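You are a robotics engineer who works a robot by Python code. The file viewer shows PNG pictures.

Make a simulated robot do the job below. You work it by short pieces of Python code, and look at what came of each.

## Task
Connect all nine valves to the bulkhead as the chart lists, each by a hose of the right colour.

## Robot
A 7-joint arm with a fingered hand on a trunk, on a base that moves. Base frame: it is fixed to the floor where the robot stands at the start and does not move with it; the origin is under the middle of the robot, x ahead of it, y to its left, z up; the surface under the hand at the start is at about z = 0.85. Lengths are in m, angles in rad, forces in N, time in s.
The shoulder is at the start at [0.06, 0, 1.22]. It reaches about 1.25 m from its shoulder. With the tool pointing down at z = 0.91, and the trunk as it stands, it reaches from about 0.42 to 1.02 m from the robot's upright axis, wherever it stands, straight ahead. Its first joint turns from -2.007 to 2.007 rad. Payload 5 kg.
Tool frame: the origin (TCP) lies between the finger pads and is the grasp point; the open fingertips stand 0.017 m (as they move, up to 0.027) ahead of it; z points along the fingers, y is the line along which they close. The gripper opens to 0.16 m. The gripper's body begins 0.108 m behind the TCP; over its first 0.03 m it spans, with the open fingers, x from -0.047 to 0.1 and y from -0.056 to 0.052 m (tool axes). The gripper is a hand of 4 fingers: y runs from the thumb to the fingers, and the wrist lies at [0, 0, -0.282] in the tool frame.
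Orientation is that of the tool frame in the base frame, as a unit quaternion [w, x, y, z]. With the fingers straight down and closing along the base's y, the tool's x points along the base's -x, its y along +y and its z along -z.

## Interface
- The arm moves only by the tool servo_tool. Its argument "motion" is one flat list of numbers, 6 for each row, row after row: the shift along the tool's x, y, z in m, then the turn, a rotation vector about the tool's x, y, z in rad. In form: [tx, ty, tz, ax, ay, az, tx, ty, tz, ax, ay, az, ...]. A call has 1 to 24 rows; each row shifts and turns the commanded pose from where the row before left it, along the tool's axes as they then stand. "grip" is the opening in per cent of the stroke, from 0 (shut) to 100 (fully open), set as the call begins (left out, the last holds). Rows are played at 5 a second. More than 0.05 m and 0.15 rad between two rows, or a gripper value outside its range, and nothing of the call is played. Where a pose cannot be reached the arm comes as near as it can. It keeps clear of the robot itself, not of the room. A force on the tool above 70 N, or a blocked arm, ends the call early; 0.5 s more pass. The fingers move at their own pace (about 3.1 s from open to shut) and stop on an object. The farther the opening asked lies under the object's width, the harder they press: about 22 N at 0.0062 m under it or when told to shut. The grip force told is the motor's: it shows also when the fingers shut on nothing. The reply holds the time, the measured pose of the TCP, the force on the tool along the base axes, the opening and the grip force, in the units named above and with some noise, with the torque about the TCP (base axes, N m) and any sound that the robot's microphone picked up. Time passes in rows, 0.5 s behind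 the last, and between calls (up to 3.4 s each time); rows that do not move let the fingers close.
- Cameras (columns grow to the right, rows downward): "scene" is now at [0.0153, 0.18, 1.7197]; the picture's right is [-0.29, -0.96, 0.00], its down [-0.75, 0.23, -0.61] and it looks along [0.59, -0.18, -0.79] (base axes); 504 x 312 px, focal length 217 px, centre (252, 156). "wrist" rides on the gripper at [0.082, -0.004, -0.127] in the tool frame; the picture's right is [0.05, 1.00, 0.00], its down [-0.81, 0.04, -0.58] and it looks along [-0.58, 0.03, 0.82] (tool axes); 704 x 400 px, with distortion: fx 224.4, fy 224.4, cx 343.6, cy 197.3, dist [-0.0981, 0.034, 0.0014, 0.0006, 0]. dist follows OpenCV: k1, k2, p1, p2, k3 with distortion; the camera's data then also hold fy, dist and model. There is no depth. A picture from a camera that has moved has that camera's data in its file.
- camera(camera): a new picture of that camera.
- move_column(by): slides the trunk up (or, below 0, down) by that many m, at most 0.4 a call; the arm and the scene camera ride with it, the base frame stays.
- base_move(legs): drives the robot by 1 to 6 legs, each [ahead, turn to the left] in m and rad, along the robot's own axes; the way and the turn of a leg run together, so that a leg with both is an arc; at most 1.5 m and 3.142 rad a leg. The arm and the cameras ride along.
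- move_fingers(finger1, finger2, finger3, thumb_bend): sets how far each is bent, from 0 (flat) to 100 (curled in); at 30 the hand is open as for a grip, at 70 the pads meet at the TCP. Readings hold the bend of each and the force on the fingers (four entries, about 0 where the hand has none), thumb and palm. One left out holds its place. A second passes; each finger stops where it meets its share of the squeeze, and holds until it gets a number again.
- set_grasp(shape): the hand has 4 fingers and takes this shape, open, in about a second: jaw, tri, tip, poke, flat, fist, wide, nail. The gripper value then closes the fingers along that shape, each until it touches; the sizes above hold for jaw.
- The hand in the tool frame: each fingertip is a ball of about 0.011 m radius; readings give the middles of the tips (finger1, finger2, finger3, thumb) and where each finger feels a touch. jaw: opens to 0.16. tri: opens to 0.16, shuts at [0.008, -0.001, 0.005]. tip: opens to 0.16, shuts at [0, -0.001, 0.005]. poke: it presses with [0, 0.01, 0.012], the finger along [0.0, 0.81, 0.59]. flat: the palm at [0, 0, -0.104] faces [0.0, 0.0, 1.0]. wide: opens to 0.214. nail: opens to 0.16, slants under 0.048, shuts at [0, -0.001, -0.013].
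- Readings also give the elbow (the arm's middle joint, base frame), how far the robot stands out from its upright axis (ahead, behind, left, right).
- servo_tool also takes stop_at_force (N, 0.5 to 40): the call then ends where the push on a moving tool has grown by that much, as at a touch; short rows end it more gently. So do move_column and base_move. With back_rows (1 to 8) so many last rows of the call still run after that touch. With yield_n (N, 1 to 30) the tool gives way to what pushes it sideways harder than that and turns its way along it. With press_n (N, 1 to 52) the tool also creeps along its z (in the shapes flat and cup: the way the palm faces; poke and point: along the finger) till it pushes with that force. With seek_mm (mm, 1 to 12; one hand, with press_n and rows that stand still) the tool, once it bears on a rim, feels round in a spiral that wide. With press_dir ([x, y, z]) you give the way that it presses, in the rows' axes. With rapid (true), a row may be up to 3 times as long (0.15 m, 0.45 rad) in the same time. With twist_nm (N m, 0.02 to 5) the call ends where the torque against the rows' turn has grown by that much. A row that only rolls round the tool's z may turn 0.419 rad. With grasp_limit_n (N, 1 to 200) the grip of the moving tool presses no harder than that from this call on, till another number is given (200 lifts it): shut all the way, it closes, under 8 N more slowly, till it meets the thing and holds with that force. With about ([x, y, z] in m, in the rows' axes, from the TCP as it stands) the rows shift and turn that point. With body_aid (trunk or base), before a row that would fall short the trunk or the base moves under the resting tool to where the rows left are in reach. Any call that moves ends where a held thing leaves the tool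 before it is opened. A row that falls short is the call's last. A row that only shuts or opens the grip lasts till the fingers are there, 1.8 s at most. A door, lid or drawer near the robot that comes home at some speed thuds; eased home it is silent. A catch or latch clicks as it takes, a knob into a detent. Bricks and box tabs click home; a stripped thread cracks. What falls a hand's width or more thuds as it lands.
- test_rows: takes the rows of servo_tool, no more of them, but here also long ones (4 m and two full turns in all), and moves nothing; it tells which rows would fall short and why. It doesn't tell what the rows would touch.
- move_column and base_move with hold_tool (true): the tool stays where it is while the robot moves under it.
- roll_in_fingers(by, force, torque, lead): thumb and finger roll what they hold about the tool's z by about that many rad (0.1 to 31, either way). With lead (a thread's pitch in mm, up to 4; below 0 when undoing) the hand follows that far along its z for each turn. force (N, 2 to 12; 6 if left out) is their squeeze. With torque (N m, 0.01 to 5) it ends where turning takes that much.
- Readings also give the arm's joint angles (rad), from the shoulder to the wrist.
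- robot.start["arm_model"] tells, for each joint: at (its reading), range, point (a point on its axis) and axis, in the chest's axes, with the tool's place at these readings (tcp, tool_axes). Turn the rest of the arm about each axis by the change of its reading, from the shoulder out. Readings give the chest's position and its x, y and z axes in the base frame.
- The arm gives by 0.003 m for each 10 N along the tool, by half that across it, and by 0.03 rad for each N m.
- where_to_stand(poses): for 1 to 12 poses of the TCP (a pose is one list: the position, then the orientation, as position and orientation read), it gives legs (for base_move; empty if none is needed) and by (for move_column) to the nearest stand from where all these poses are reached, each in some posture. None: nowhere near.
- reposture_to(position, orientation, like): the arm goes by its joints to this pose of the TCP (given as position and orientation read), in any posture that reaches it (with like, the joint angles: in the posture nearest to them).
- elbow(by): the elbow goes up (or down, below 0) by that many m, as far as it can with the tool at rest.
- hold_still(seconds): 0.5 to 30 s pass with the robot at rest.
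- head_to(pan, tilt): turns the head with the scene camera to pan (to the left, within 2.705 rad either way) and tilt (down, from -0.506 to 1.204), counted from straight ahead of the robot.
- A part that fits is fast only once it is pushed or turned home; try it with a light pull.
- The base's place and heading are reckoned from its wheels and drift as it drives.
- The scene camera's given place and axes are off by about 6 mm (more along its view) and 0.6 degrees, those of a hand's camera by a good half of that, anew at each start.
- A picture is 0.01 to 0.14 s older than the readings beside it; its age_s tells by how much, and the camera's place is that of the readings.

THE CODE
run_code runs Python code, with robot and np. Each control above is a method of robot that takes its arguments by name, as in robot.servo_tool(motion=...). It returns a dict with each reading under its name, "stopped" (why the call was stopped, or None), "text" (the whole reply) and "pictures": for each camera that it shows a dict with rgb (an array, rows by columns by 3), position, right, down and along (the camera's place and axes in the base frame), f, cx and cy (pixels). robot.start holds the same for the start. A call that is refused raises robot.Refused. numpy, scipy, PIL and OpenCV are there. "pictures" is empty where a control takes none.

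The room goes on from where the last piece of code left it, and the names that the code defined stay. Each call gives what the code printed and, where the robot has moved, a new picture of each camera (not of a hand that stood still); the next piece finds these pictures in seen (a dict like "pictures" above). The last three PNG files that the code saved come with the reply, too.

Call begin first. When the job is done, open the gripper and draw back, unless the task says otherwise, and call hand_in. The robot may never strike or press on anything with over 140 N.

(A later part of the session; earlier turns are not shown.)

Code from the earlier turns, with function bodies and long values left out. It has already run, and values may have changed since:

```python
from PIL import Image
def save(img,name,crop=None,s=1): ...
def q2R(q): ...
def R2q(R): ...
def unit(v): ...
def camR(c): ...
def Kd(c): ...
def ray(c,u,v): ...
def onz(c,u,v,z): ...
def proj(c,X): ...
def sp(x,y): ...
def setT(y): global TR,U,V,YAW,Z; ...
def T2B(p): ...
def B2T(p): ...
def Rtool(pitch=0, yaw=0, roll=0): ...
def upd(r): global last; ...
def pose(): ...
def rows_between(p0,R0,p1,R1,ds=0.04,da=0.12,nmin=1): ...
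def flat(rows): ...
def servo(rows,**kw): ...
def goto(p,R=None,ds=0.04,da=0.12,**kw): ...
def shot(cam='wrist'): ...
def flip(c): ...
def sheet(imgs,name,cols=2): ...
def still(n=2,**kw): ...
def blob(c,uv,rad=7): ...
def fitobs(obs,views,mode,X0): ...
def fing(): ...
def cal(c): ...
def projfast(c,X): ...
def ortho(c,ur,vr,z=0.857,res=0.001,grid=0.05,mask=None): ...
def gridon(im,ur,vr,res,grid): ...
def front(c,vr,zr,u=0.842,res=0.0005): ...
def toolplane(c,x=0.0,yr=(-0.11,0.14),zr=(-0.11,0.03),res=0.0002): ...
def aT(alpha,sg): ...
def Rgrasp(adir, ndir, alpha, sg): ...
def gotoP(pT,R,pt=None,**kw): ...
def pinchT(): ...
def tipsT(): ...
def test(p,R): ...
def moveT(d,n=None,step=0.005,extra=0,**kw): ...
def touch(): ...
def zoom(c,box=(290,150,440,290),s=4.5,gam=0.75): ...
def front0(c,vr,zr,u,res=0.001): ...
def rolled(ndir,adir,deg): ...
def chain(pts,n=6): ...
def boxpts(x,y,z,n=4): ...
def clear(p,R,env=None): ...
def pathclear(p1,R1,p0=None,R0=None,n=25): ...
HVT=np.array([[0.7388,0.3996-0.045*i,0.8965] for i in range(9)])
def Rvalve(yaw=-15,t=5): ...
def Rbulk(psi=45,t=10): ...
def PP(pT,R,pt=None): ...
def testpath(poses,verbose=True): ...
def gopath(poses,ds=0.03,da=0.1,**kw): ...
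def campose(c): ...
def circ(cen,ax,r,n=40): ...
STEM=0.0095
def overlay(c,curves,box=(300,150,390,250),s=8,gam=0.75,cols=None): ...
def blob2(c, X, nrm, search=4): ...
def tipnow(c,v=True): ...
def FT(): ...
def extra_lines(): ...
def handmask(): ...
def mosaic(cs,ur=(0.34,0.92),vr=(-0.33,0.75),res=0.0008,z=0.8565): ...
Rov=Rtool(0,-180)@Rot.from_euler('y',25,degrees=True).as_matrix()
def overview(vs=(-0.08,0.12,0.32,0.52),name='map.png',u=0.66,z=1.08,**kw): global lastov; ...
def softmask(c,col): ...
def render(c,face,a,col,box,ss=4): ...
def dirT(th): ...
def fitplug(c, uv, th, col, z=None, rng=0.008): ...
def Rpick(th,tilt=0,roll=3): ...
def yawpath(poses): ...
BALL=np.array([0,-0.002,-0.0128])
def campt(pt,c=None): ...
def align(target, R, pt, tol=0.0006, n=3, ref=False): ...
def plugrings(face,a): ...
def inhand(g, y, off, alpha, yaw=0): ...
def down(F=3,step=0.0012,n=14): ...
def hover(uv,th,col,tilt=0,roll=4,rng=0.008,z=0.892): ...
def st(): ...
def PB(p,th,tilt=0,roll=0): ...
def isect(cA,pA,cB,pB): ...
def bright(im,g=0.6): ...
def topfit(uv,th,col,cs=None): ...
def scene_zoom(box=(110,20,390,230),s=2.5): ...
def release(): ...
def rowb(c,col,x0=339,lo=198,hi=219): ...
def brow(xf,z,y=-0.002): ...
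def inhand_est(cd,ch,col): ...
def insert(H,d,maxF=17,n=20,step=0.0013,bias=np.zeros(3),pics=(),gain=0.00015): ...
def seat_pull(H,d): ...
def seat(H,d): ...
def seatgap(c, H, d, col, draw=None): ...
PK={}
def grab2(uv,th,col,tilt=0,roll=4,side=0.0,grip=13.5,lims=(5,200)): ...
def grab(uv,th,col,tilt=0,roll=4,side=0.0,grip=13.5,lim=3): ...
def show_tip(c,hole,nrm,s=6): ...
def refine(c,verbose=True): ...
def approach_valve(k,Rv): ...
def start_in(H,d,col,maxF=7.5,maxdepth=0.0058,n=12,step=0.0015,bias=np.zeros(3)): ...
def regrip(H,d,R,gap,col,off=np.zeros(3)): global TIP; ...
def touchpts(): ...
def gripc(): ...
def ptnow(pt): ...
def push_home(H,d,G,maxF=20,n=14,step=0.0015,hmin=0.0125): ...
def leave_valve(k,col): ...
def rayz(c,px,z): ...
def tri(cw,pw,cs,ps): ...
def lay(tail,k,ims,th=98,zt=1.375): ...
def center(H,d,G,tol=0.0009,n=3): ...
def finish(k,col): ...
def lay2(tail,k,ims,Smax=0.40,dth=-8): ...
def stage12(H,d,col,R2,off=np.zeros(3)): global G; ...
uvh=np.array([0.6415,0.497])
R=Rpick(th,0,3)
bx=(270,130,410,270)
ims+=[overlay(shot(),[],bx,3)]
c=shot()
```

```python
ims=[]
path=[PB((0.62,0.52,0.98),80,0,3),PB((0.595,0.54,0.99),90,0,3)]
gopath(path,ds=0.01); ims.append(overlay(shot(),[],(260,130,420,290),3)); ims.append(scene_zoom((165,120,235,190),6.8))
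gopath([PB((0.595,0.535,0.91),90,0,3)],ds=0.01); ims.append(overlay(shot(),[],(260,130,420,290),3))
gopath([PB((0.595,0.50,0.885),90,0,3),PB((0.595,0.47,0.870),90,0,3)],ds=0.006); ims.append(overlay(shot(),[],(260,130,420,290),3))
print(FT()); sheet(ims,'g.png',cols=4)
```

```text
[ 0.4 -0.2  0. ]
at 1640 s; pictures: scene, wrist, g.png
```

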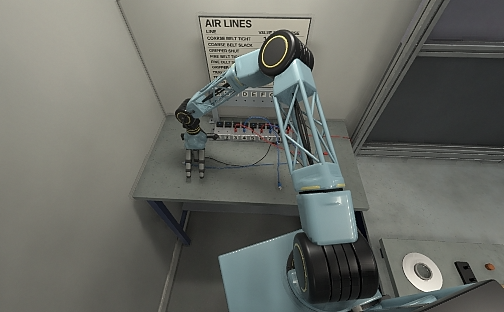

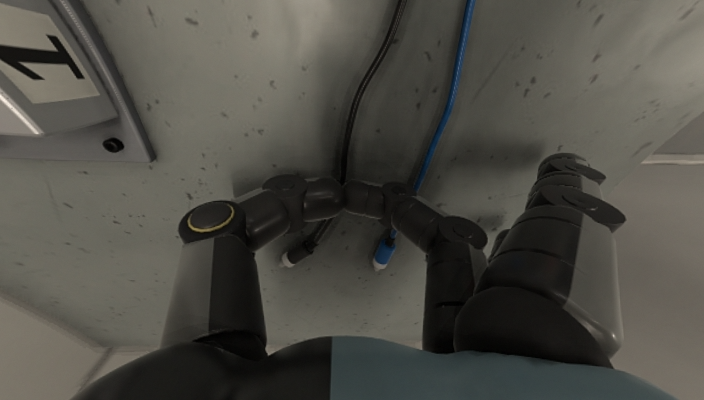

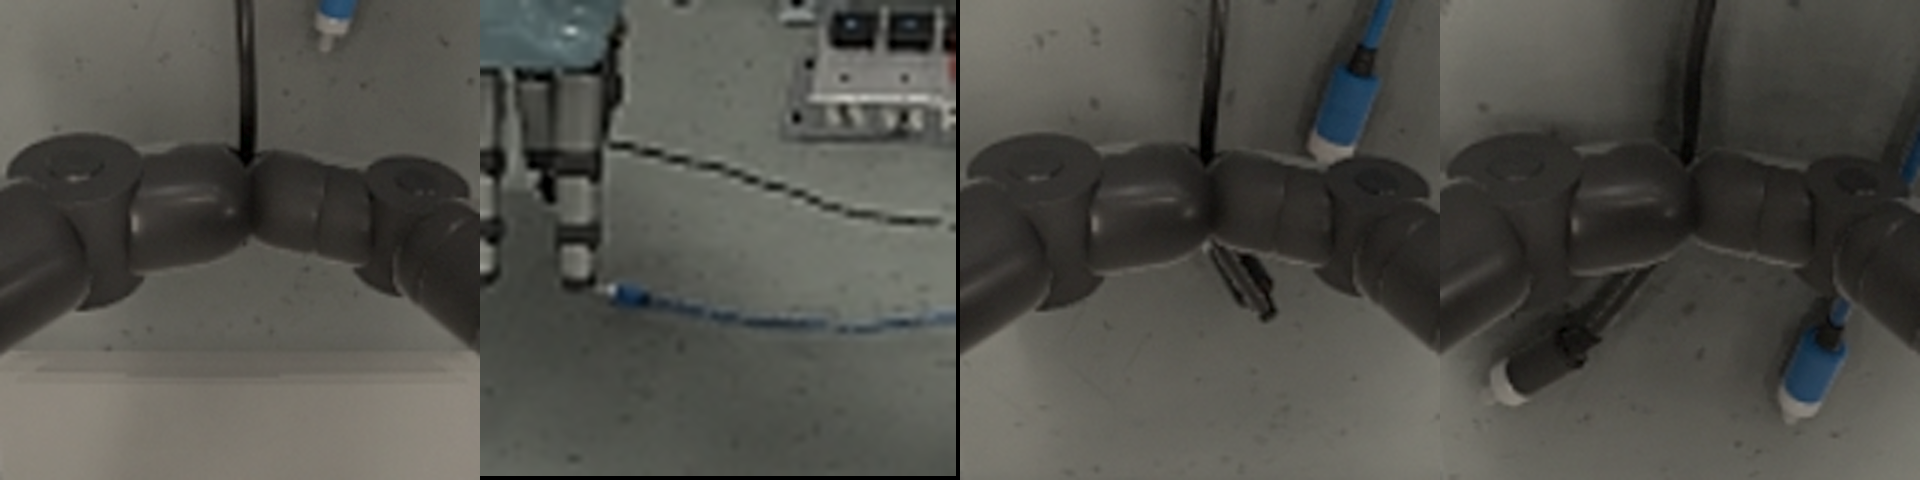

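```python
moveT((0,0,-0.004),n=2,extra=1); still(5,grip=15); moveT((0,0,0.03),step=0.008); moveT((0.015,0.05,0.03),step=0.012,extra=2)
c=shot()
Image.fromarray(ortho(c,(0.54,0.72),(0.44,0.64),res=0.0003,grid=0.02)).save('g.png')
```

```text
at 1646 s; pictures: scene, wrist, g.png
```

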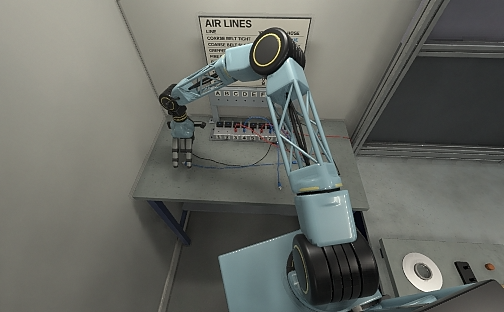

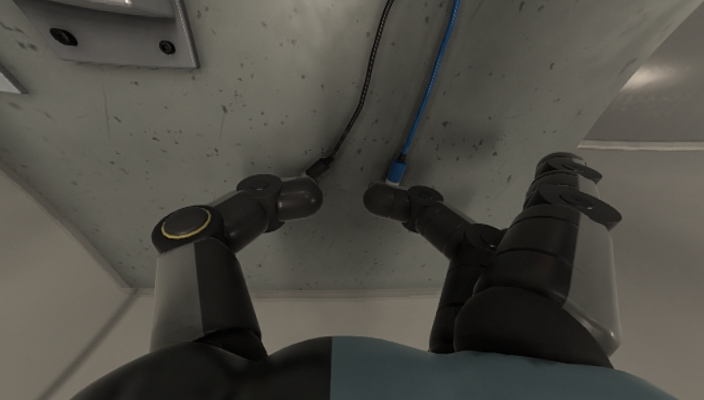

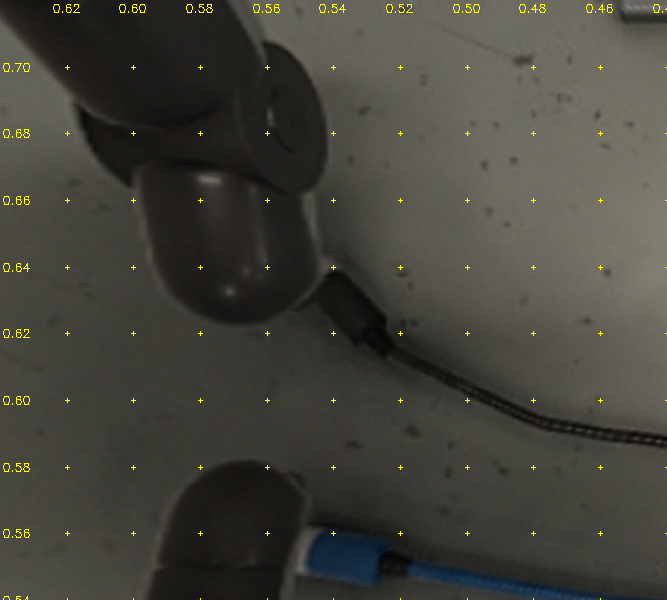

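```python
uv,th=np.array([0.629,0.536]),42
print(clear(*PB((*uv,0.863),th,0,4))[:6])
if testpath([PB((*uv,0.92),th,0,4)])[0]:
    gopath([PB((*uv,0.92),th,0,4)],da=0.1)
    uv,th,q,ims0=hover(uv,th,'black',0,4); st()
    sheet(ims0,'g0.png')
    if q>0.6:
        ok,ims=grab(uv,th,'black',roll=4,side=0.0,grip=13)
        print(ok); sheet(ims,'g.png',cols=4)
        if ok: xf,zh=inhand_est(PK['down'],PK['held'],'black')
```

```text
[(0.0007, 'th', 'table'), (0.0026, 'f2', 'table'), (0.0151, 'f1', 'table'), (0.0151, 'f3', 'table'), (0.0494, 'th', 'base'), (0.0592, 'th', 'manif')]
every row is in reach [(0.0577, 'th', 'table', np.float64(1.0))]
fit [0.6251 0.5346] 48.1 0.52
T pos [0.6275 0.5398 0.88  ] z [-0.05  0.05 -1.  ] x [-0.74 -0.67  0.  ] F [-0.  -0.2  0.6] w 0.0236 gf 0.1 q [ 0.07  1.09  0.7   1.45  2.41 -0.88  2.02] elb [0.49 0.17 1.42]
at 1649 s; pictures: scene, wrist, g0.png
```

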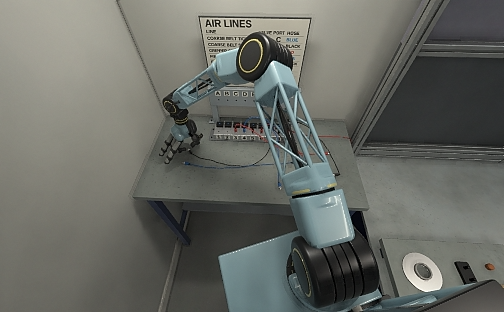

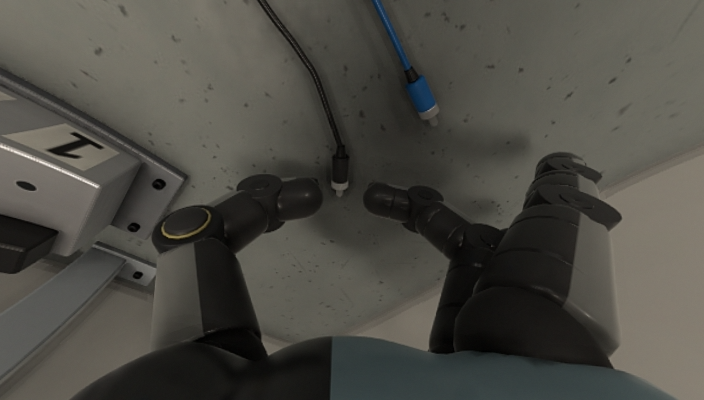

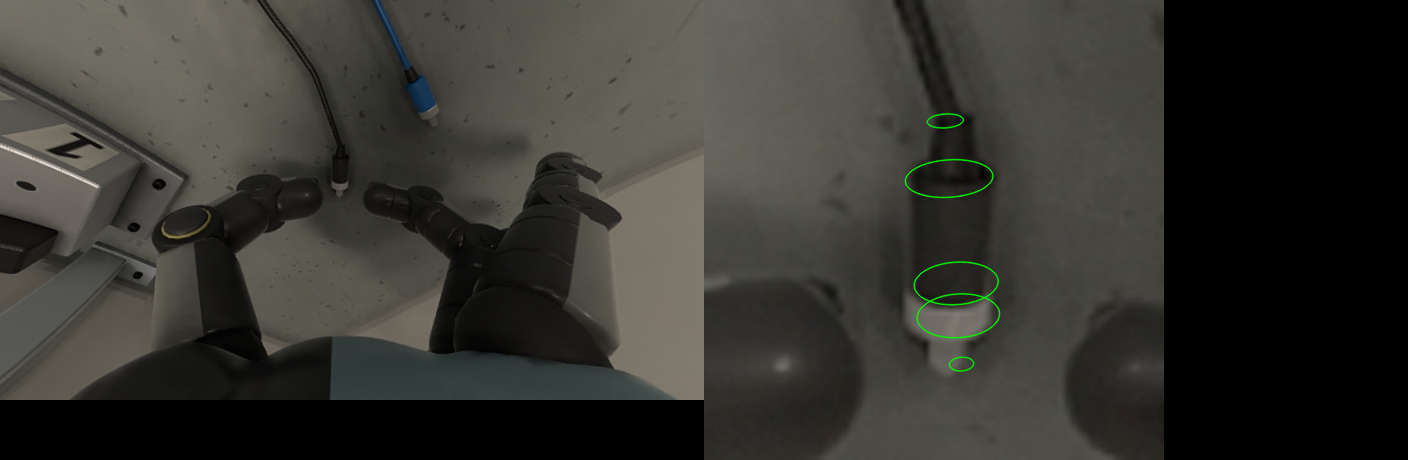

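```python
uv,th=np.array([0.6255,0.5342]),43
ok,ims=grab(uv,th,'black',roll=4,side=0.0,grip=13)
print(ok); sheet(ims,'g.png',cols=4)
if ok: xf,zh=inhand_est(PK['down'],PK['held'],'black')
```

```text
down [0.626  0.5343 0.8623] [-0.1  0.1  2.5] 211.6
shut [0.1, 3.0, 0.1, 0.1, 3.3, 0.0] [0.3 0.2 2.2] 212.3
    touch: [-, [0.0006, 0.0056, -0.0083], -, [0.0002, -0.0103, -0.0079]]
held [0.0, 19.1, 0.0, 0.0, 19.1, 0.1] 207.2
    touch: [-, [0.0007, 0.0053, -0.0005], -, [-0.0005, -0.0074, -0.0021]]
True
rows 212.3 207.2 z0 -0.0063 face x -0.0181 z held -0.0008
at 1665 s; pictures: scene, wrist, g.png
```

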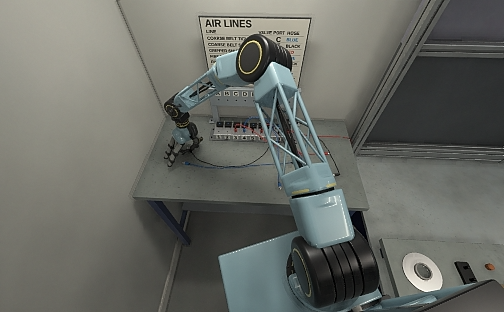

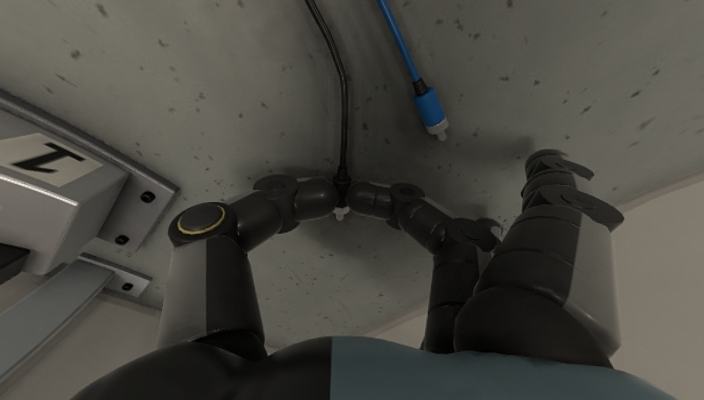

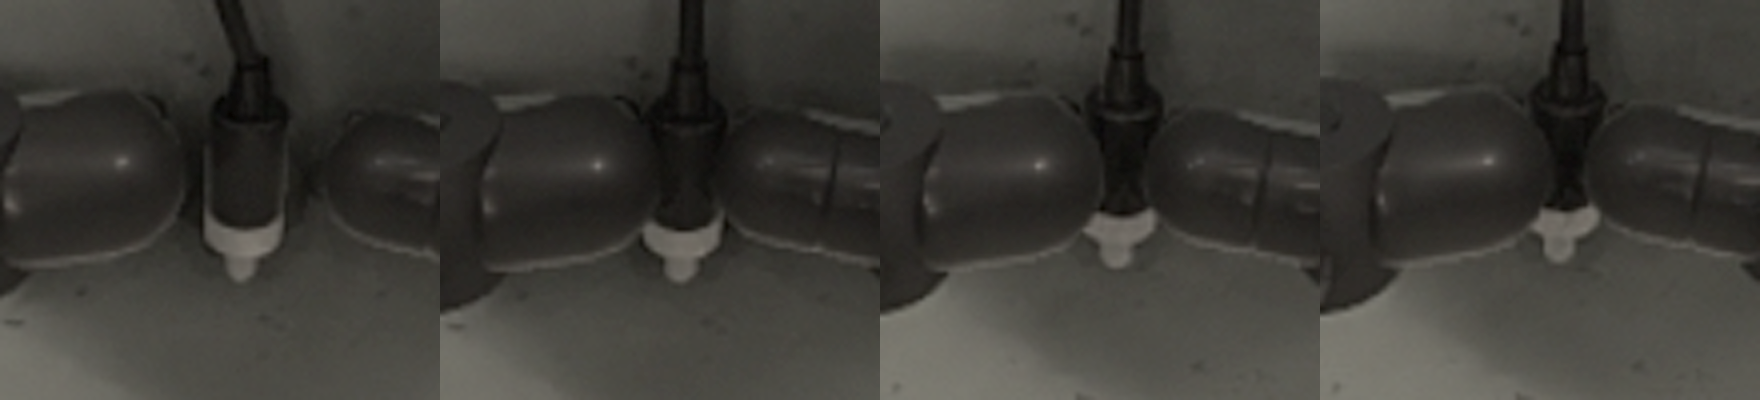

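```python
TIP=np.array([xf-STEM,-0.0015,zh]); aP=np.array([-1.,0,0]); k=2; H=HVT[k-1]
path=[PB((0.615,0.55,0.93),55,0,4),PB((0.52,0.635,0.96),100,0,4),PB((0.46,0.61,1.10),100,0,0),PB((0.45,0.50,1.27),90,0,0),PB((0.46,0.40,1.37),70,0,0),PB((0.47,0.30,1.44),50,0,0)]
o,cl=testpath(path); ims=[]
bx=(170,110,340,210)
if o and cl[0]>0.01:
    gopath(path[:2],ds=0.012); gopath(path[2:3],ds=0.015); ims.append(scene_zoom(bx,3.7)); gopath(path[3:4],ds=0.018); ims.append(scene_zoom(bx,3.7)); gopath(path[4:],ds=0.012); st(); print(extra_lines()); ims.append(scene_zoom(bx,3.7))
    sheet(ims,'g.png',cols=3)
```

```text
every row is in reach [(0.0154, 'th', 'table', np.float64(0.0)), (0.0371, 'wrist', 'left', np.float64(1.0)), (0.0371, 'wrist', 'left', np.float64(0.0)), (0.0653, 'wrist', 'left', np.float64(0.0)), (0.175, 'wrist', 'left', np.float64(0.0)), (0.2544, 'f3', 'left', np.float64(0.0))]
T pos [0.4661 0.3012 1.4281] z [ 0.   -0.01 -1.  ] x [-0.64 -0.76  0.01] F [ 0.2 -0.5  0.2] w 0.1264 gf 19.1 q [ 1.08  0.53  1.86  1.7   2.63 -1.61  1.86] elb [ 0.27 -0.11  1.66]
[]
at 1681 s; pictures: scene, wrist, g.png
```

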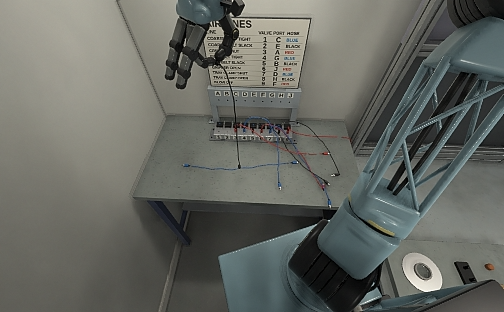

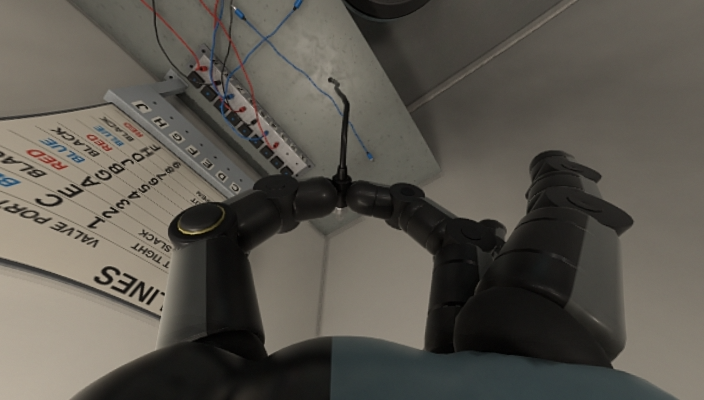

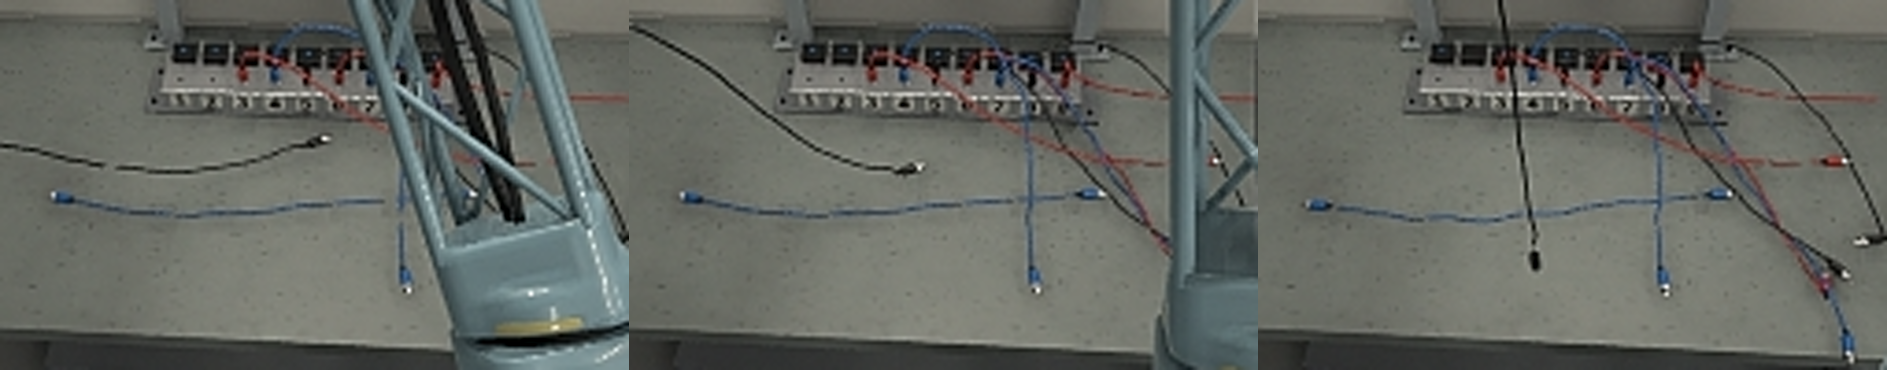

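```python
tail=np.array([0.405,0.155]); d=unit(np.array([0.99,0.12])); th=12
P=tail-0.057*B2T(Rpick(th,0,0)[:,0])[:2]
path=[PB((*P,1.42),th,0,0)]+[PB((*(tail+d*S),z),th,0,0) for S,z in ((0.057,1.378),(0.10,1.37),(0.15,1.358),(0.20,1.335),(0.245,1.28),(0.27,1.20))]
o,cl=testpath(path); ims=[]; bx=(220,120,320,215)
if o:
    gopath(path[:1],ds=0.008,da=0.04); upd(robot.hold_still(seconds=6))
    gopath(path[1:2],ds=0.008)
    for p_ in path[2:]:
        gopath([p_],ds=0.012); ims.append(scene_zoom(bx,3.8))
    st(); sheet(ims,'g.png',cols=5)
```

```text
every row is in reach [(0.3211, 'f3', 'left', np.float64(0.0)), (0.3398, 'palm', 'chart', np.float64(1.0)), (0.2968, 'palm', 'chart', np.float64(1.0)), (0.2469, 'palm', 'chart', np.float64(1.0)), (0.1973, 'palm', 'chart', np.float64(1.0)), (0.1526, 'palm', 'chart', np.float64(1.0)), (0.1278, 'palm', 'chart', np.float64(1.0))]
T pos [0.6746 0.1893 1.1877] z [-0. -0. -1.] x [-0.98 -0.2   0.  ] F [-0.5 -0.2  1. ] w 0.1264 gf 19.1 q [ 0.97  0.8   1.36  1.74  2.32 -1.31  2.3 ] elb [ 0.38 -0.15  1.56]
at 1708 s; pictures: scene, wrist, g.png
```

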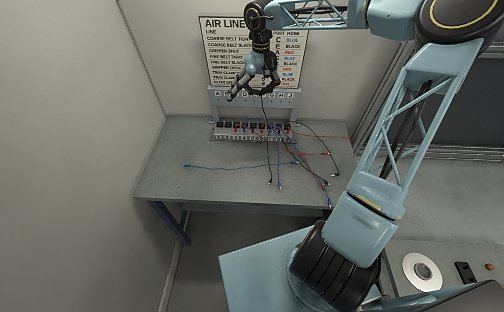

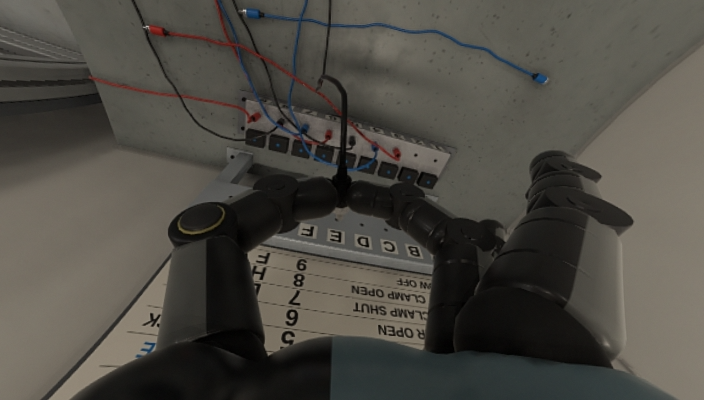

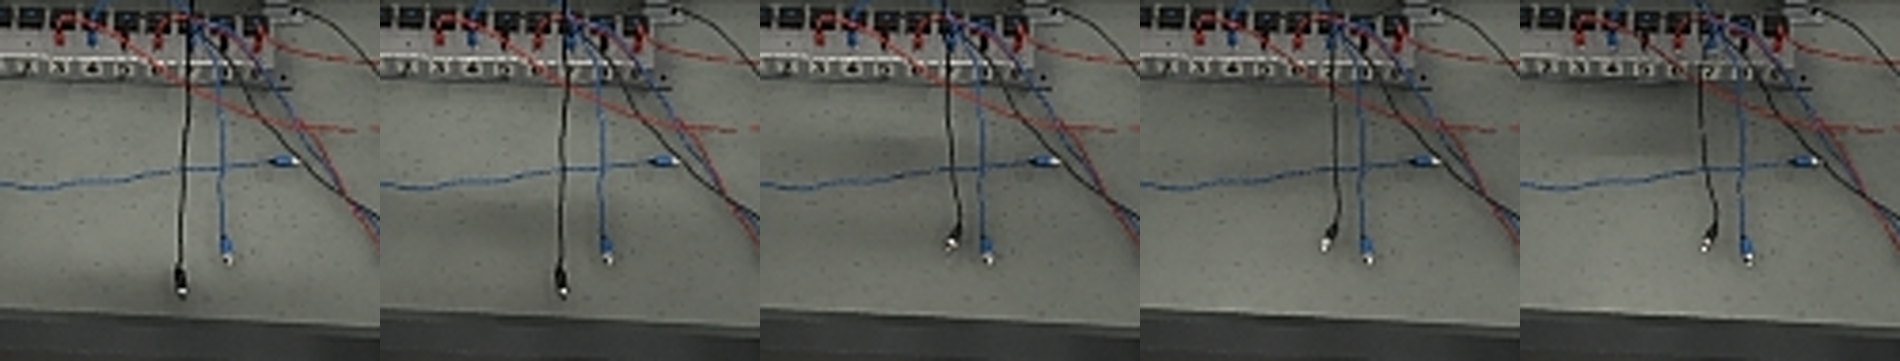

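```python
Rv=Rvalve(-19,4)
path=[PB((0.68,0.24,1.14),60,0,0),PB((0.68,0.30,1.09),100,-15,0),PB((0.685,0.34,1.04),125,-45,0),PP((0.70,H[1]+0.015,1.0),Rv)]
o,cl=testpath(path)
if o and cl[0]>0.01:
    gopath(path,ds=0.015,da=0.08); st(); print(extra_lines())
    ims=[scene_zoom((200,100,350,230),4)]
    c=shot(); print('rowb',rowb(c,'black'))
    c=approach_valve(k,Rv)
    if c is not None: sheet(show_tip(c,H,Z)+ims,'g.png',cols=3)
```

```text
every row is in reach [(0.108, 'palm', 'chart', np.float64(0.79)), (0.094, 'th', 'plate', np.float64(1.0)), (0.093, 'th', 'plate', np.float64(0.21)), (0.0921, 'th', 'manif', np.float64(1.0))]
T pos [0.6995 0.3672 0.9995] z [ 0.94 -0.32 -0.07] x [ 0.07 -0.02  1.  ] F [-0.9  0.8 -1.1] w 0.1264 gf 19.2 q [-0.1   1.07  0.49  1.95  0.96 -1.77  1.19] elb [0.46 0.24 1.43]
[]
rowb 207.13543741976173
every row is in reach [(0.0527, 'f3', 'manif', np.float64(1.0)), (0.0263, 'f3', 'manif', np.float64(1.0)), (0.0237, 'th', 'manif', np.float64(1.0))]
[ 0.3  0.5 -0.4] []
[ 0.     -0.0004 -0.    ] [ 0.4 -0.2  0. ]
refine ABCDEFGHJ res 0.17 d [-0.0016 -0.0001 -0.0009] [-0.0001  0.0021 -0.0005]
[-0.      0.0004  0.004 ]
at 1723 s; pictures: scene, wrist, g.png
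```

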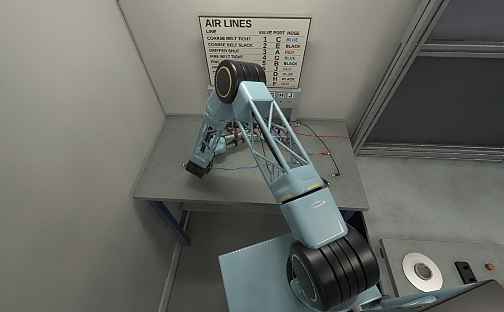

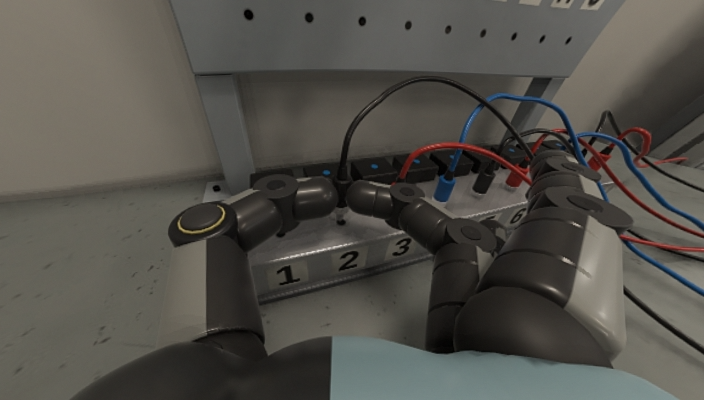

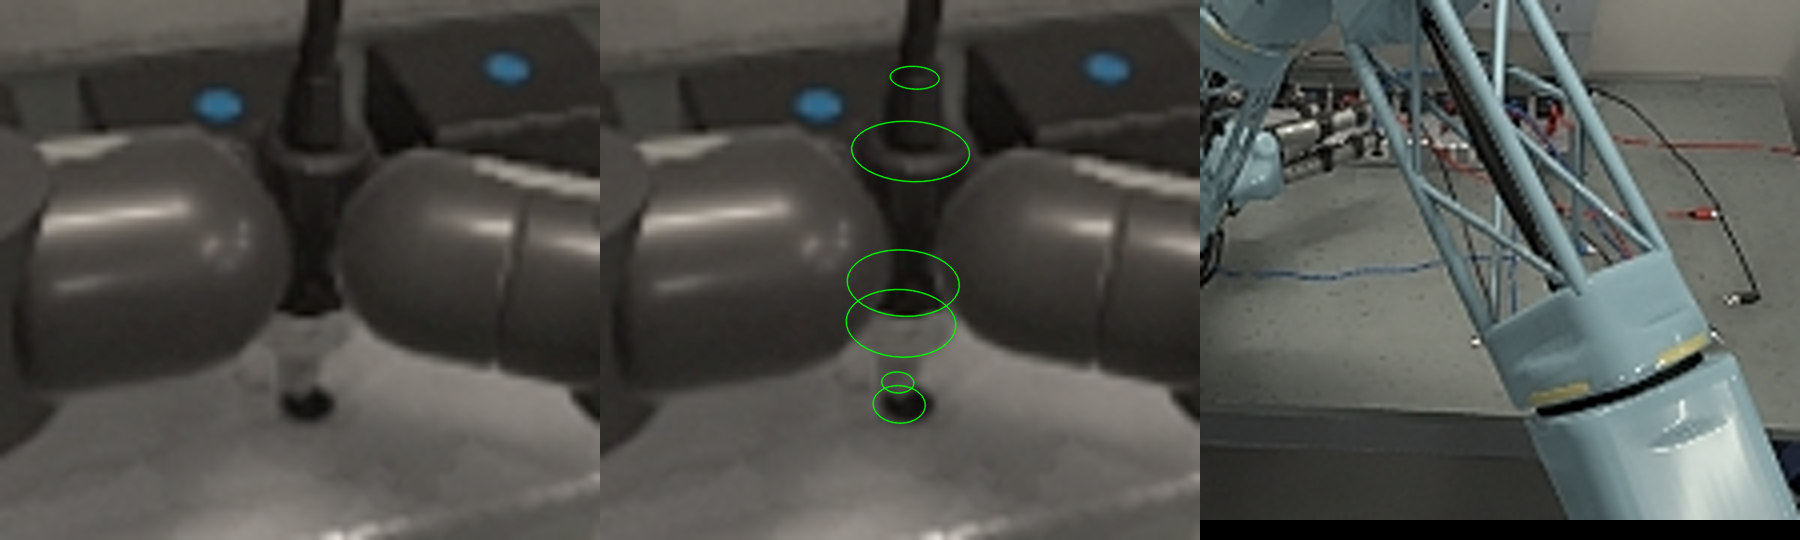

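```python
moveT((-0.0002,-0.001,-0.0008),n=1,extra=2)
ok,ims=stage12(H,(0,0,-1),'black',Rvalve(-22,6),off=np.array([0.001,0.0,0.001]))
sheet(ims,'g.png',cols=4)
if ok:
    sn,ims=finish(2,'black'); sheet(ims,'g2.png',cols=3)
    if sn:
        moveT((-0.04,0.0,0.10),step=0.025)
        o,cl=testpath([PP((0.66,0.48,1.09),Rov)])
        if o: overview(vs=(0.48,0.22,-0.05),z=1.10)
```

```text
0 [ 1.  -0.4  0.8] [0.1 0.2 0. ] 0.0 []
1 [ 1.3 -0.3 -1. ] [-0.   0.2  0.1] 0.0 []
2 [ 0.2 -0.4 -2. ] [0.  0.2 0.9] -0.2 []
3 [ 1.2 -0.3 -2.5] [ 0.5 -0.7  2.4] -0.2 []
4 [ 1.1 -0.8 -2.7] [ 1.8 -1.2  5.9] -0.5 []
5 [ 1.2 -1.2 -5.2] [-0.1 -1.8  4.3] -0.9 []
6 [ 1.1 -1.2 -5.7] [ 0.1 -1.5  6. ] -0.8 []
7 [ 1.3 -1.1 -6.7] [-0.3 -1.   7.8] -0.8 []
open [ 0.  -0.3  1.3] []
gap 0.007191426129834817
at [ 0.0012  0.0013 -0.0004] [ 1.   0.5 -0.5] []
[0.0, 19.6, 0.0, 0.0, 20.9, 0.0] [-0.2  1.   0. ]
    touch: [-, [0.0005, 0.004, -0.0128], -, [0.0008, -0.0083, -0.0125]]
TIP [-0.0282 -0.0042 -0.0092]
G [ 0.0006 -0.0022 -0.0127] over axis [-1.2 -1.8 26.2]
center [-1.2 -1.8 26.2] [-0.8 -0.8  1. ]
0 [-0.4 -0.3 25.7] [-0.8 -0.1  5.7] [0.1, 21.4, 0.1, 20.1, 0.0] []
1 [ 0.9 -1.6 25. ] [-1.2 -0.2 10.1] [0.1, 21.6, 0.0, 20.6, 0.0] []
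2 [ 0.2 -0.2 24.4] [-1.1 -1.5 11. ] [0.0, 22.1, 0.1, 20.1, 0.0] []
3 [-0.2 -0.4 22. ] [-1.1 -1.1  9.1] [0.0, 21.7, 0.0, 20.2, 0.0] ['heard: snap']
4 [-0.9  1.1 20.6] [-1.7 -2.1  8.9] [0.1, 22.2, 0.0, 19.6, 0.0] []
5 [-0.6  0.8 20.3] [-1.8 -1.6 12.1] [0.0, 22.5, 0.0, 20.1, 0.0] []
True
open [-0.5 -0.4  2.5] []
gap 0.0012088964602306618 [ 0.3  0.7 -0.7] []
[ 0.7 -0.6 -0.2] []
every row is in reach [(0.1206, 'wrist', 'left', np.float64(0.0))]
gopath err [-0.0055 -0.0039  0.0005] 0.007298066111755981
at 1758 s; pictures: scene, wrist, g.png, g2.png, map.png
```

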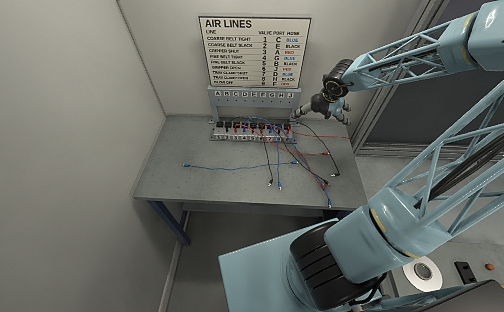

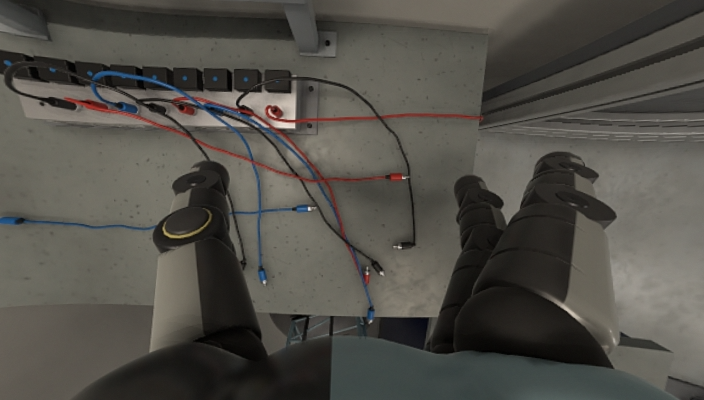

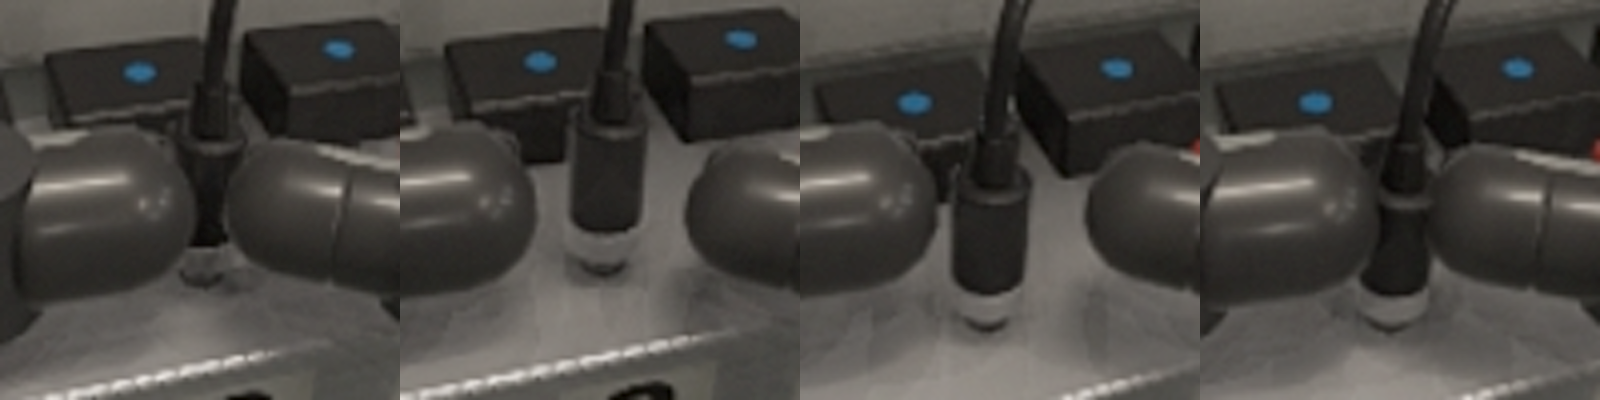

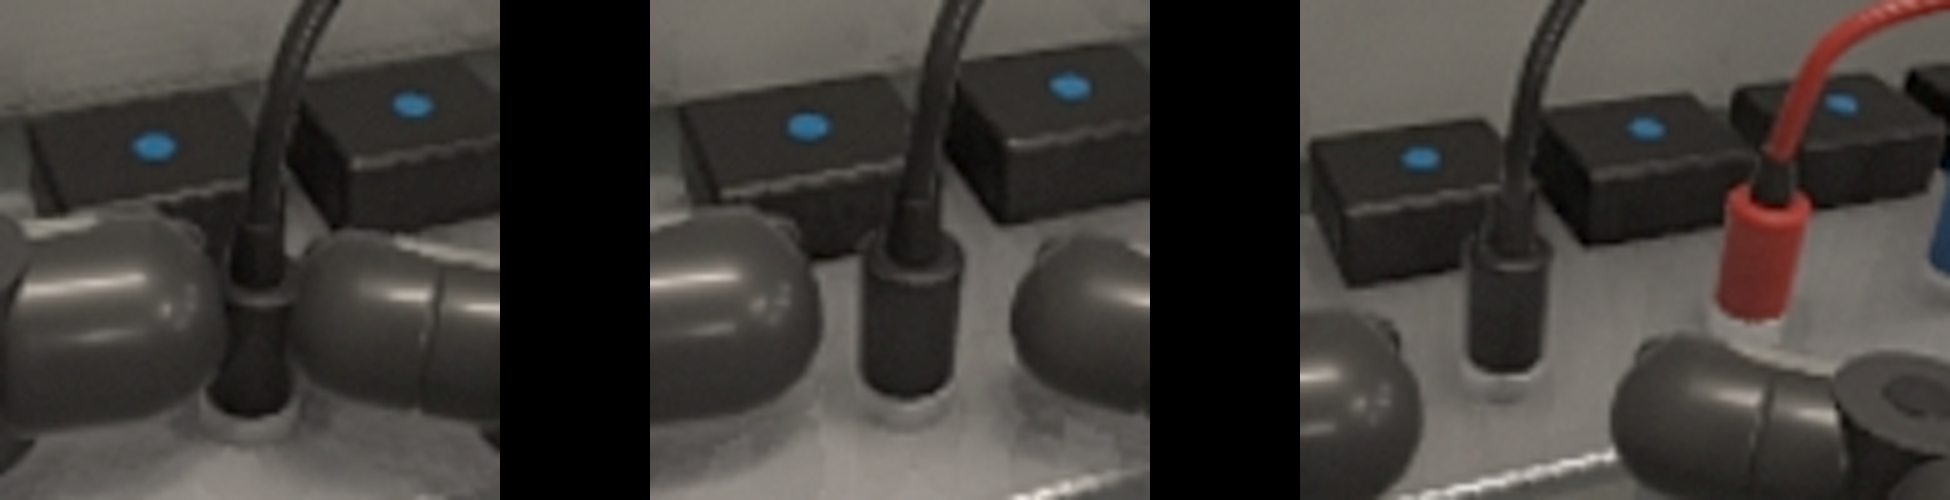

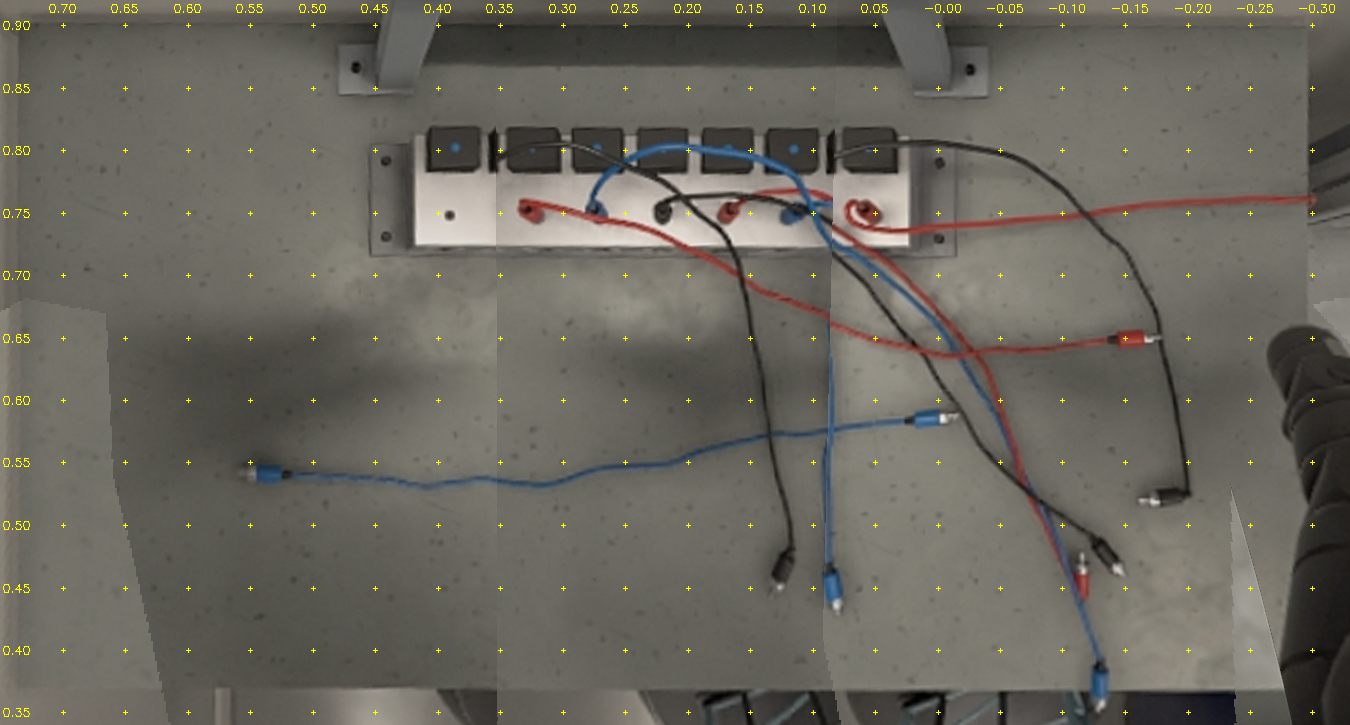

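```python
r=topfit((0.542,0.537),88,'blue'); uv,th=r[0],r[1]
path=[PP((0.62,0.25,1.12),Rov),PB((uv[0],uv[1],0.98),th,0,4)]
o,cl=testpath(path)
if o:
    gopath(path,ds=0.04,da=0.12,grip=15)
    uv,th,q,ims0=hover(uv,th,'blue',0,4)
    st()
    if q>0.85:
        ok,ims=grab(uv,th,'blue',roll=4,side=0.0,grip=13)
        print(ok); sheet(ims,'g.png',cols=4)
        if ok:
            xf,zh=inhand_est(PK['down'],PK['held'],'blue')
            TIP=np.array([xf-STEM,-0.0015,zh]); k=1; H=HVT[0]
            path=[PB((0.545,0.55,0.92),88,0,4),PB((0.56,0.61,0.95),88,0,4),PB((0.57,0.53,1.10),88,0,0),PB((0.57,0.38,1.25),85,0,0)]
            if testpath(path)[0]:
                gopath(path[:2],ds=0.01); gopath(path[2:],ds=0.018); st()
                sheet([scene_zoom((220,110,340,210),5),overlay(shot(),[],(240,0,440,160),3)],'g2.png')
    else: sheet(ims0,'g.png')
```

```text
topfit [0.5409 0.5321] 87.1 0.76
every row is in reach [(0.1624, 'cam', 'chart', np.float64(0.04)), (0.1177, 'th', 'table', np.float64(1.0))]
gopath err [ 0.0029  0.0027 -0.0011] 0.005845732580506119
fit [0.5404 0.5323] 85.9 0.94
T pos [0.5377 0.5322 0.8798] z [-0.07  0.01 -1.  ] x [-0.05 -1.   -0.01] F [ 0.5 -0.2  0.4] w 0.0243 gf 0.0 q [ 0.08  1.04  0.77  1.64  2.32 -0.86  1.43] elb [0.48 0.18 1.44]
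down [0.539  0.5334 0.8614] [-0.  -0.2  2.6] 211.4
shut [0.0, 2.5, 0.0, 0.0, 3.0, 0.0] [ 0.3 -0.1  1.9] 211.6
    touch: [-, [-0.0006, 0.0062, -0.0088], -, [0.0001, -0.0107, -0.0072]]
held [0.0, 18.5, 0.0, 0.0, 18.4, 0.0] 206.1
    touch: [-, [0.0002, 0.0038, -0.0012], -, [0.0005, -0.0082, -0.0024]]
True
rows 211.6 206.1 z0 -0.008 face x -0.0161 z held -0.0021
every row is in reach [(0.0144, 'th', 'table', np.float64(0.0)), (0.0577, 'th', 'table', np.float64(0.0)), (0.0656, 'wrist', 'left', np.float64(0.0)), (0.1449, 'wrist', 'left', np.float64(0.0))]
T pos [0.568  0.3774 1.2387] z [-0.  0. -1.] x [-0.09 -1.   -0.  ] F [ 0.2 -0.   0.2] w 0.1289 gf 18.3 q [ 0.59  0.55  1.17  1.72  2.61 -1.23  1.16] elb [ 0.33 -0.01  1.64]
at 1789 s; pictures: scene, wrist, g.png, g2.png
```

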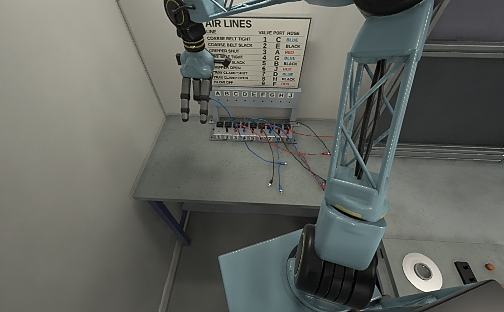

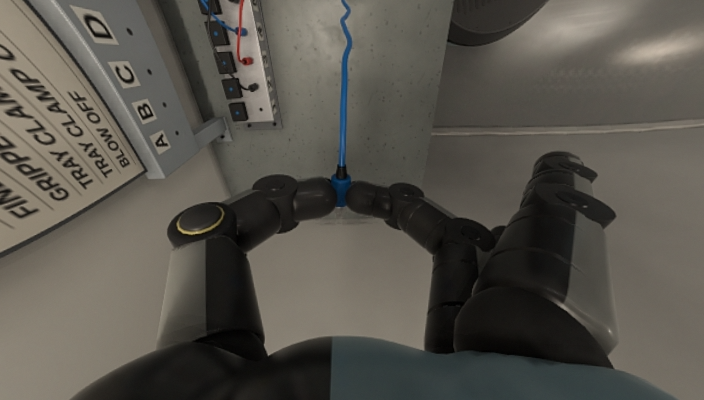

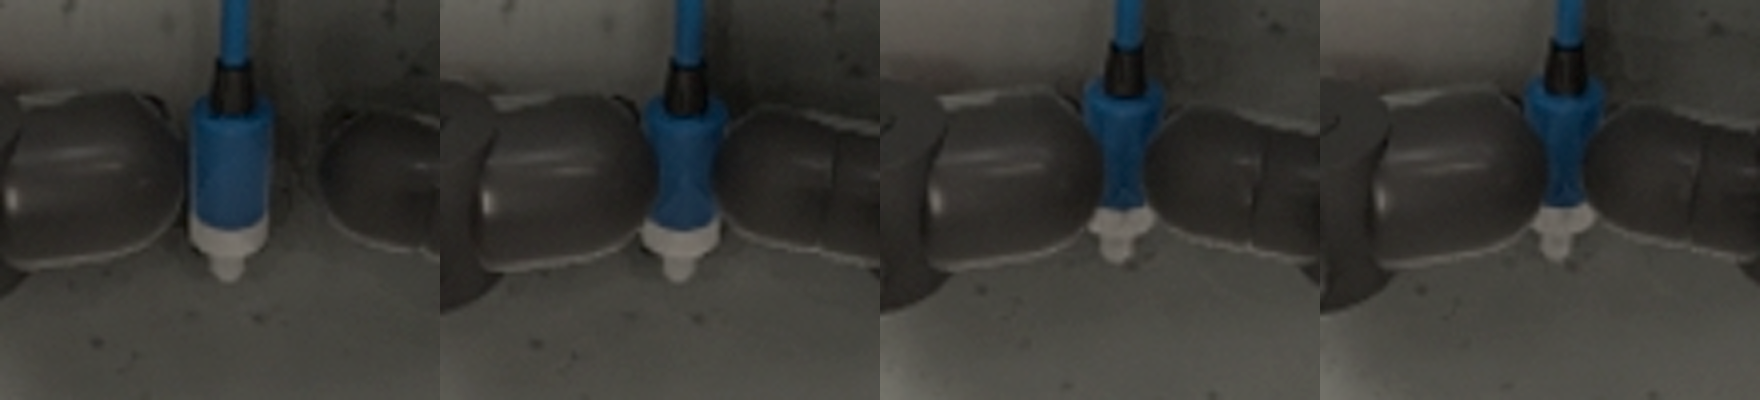

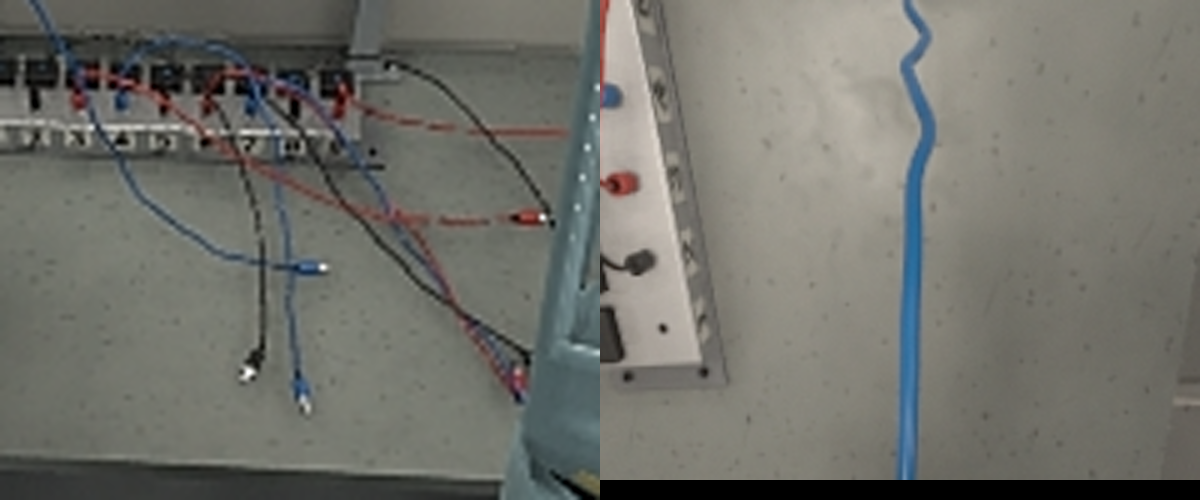

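```python
ims=[]; bx=(220,110,340,210)
for p_ in [PB((0.66,0.385,1.25),85,0,0),PB((0.66,0.44,1.25),85,0,0),PB((0.65,0.51,1.25),85,0,0)]:
    if testpath([p_],False)[0]:
        gopath([p_],ds=0.008); still(3); ims.append(scene_zoom(bx,5))
st(); sheet(ims,'g.png',cols=3)
```

```text
T pos [0.6467 0.5087 1.239 ] z [ 0.  0. -1.] x [-0.09 -1.   -0.  ] F [-0.3  0.3 -0.8] w 0.1289 gf 18.6 q [ 0.21  0.79  1.02  1.27  2.48 -1.42  1.2 ] elb [0.42 0.11 1.56]
at 1803 s; pictures: scene, wrist, g.png
```

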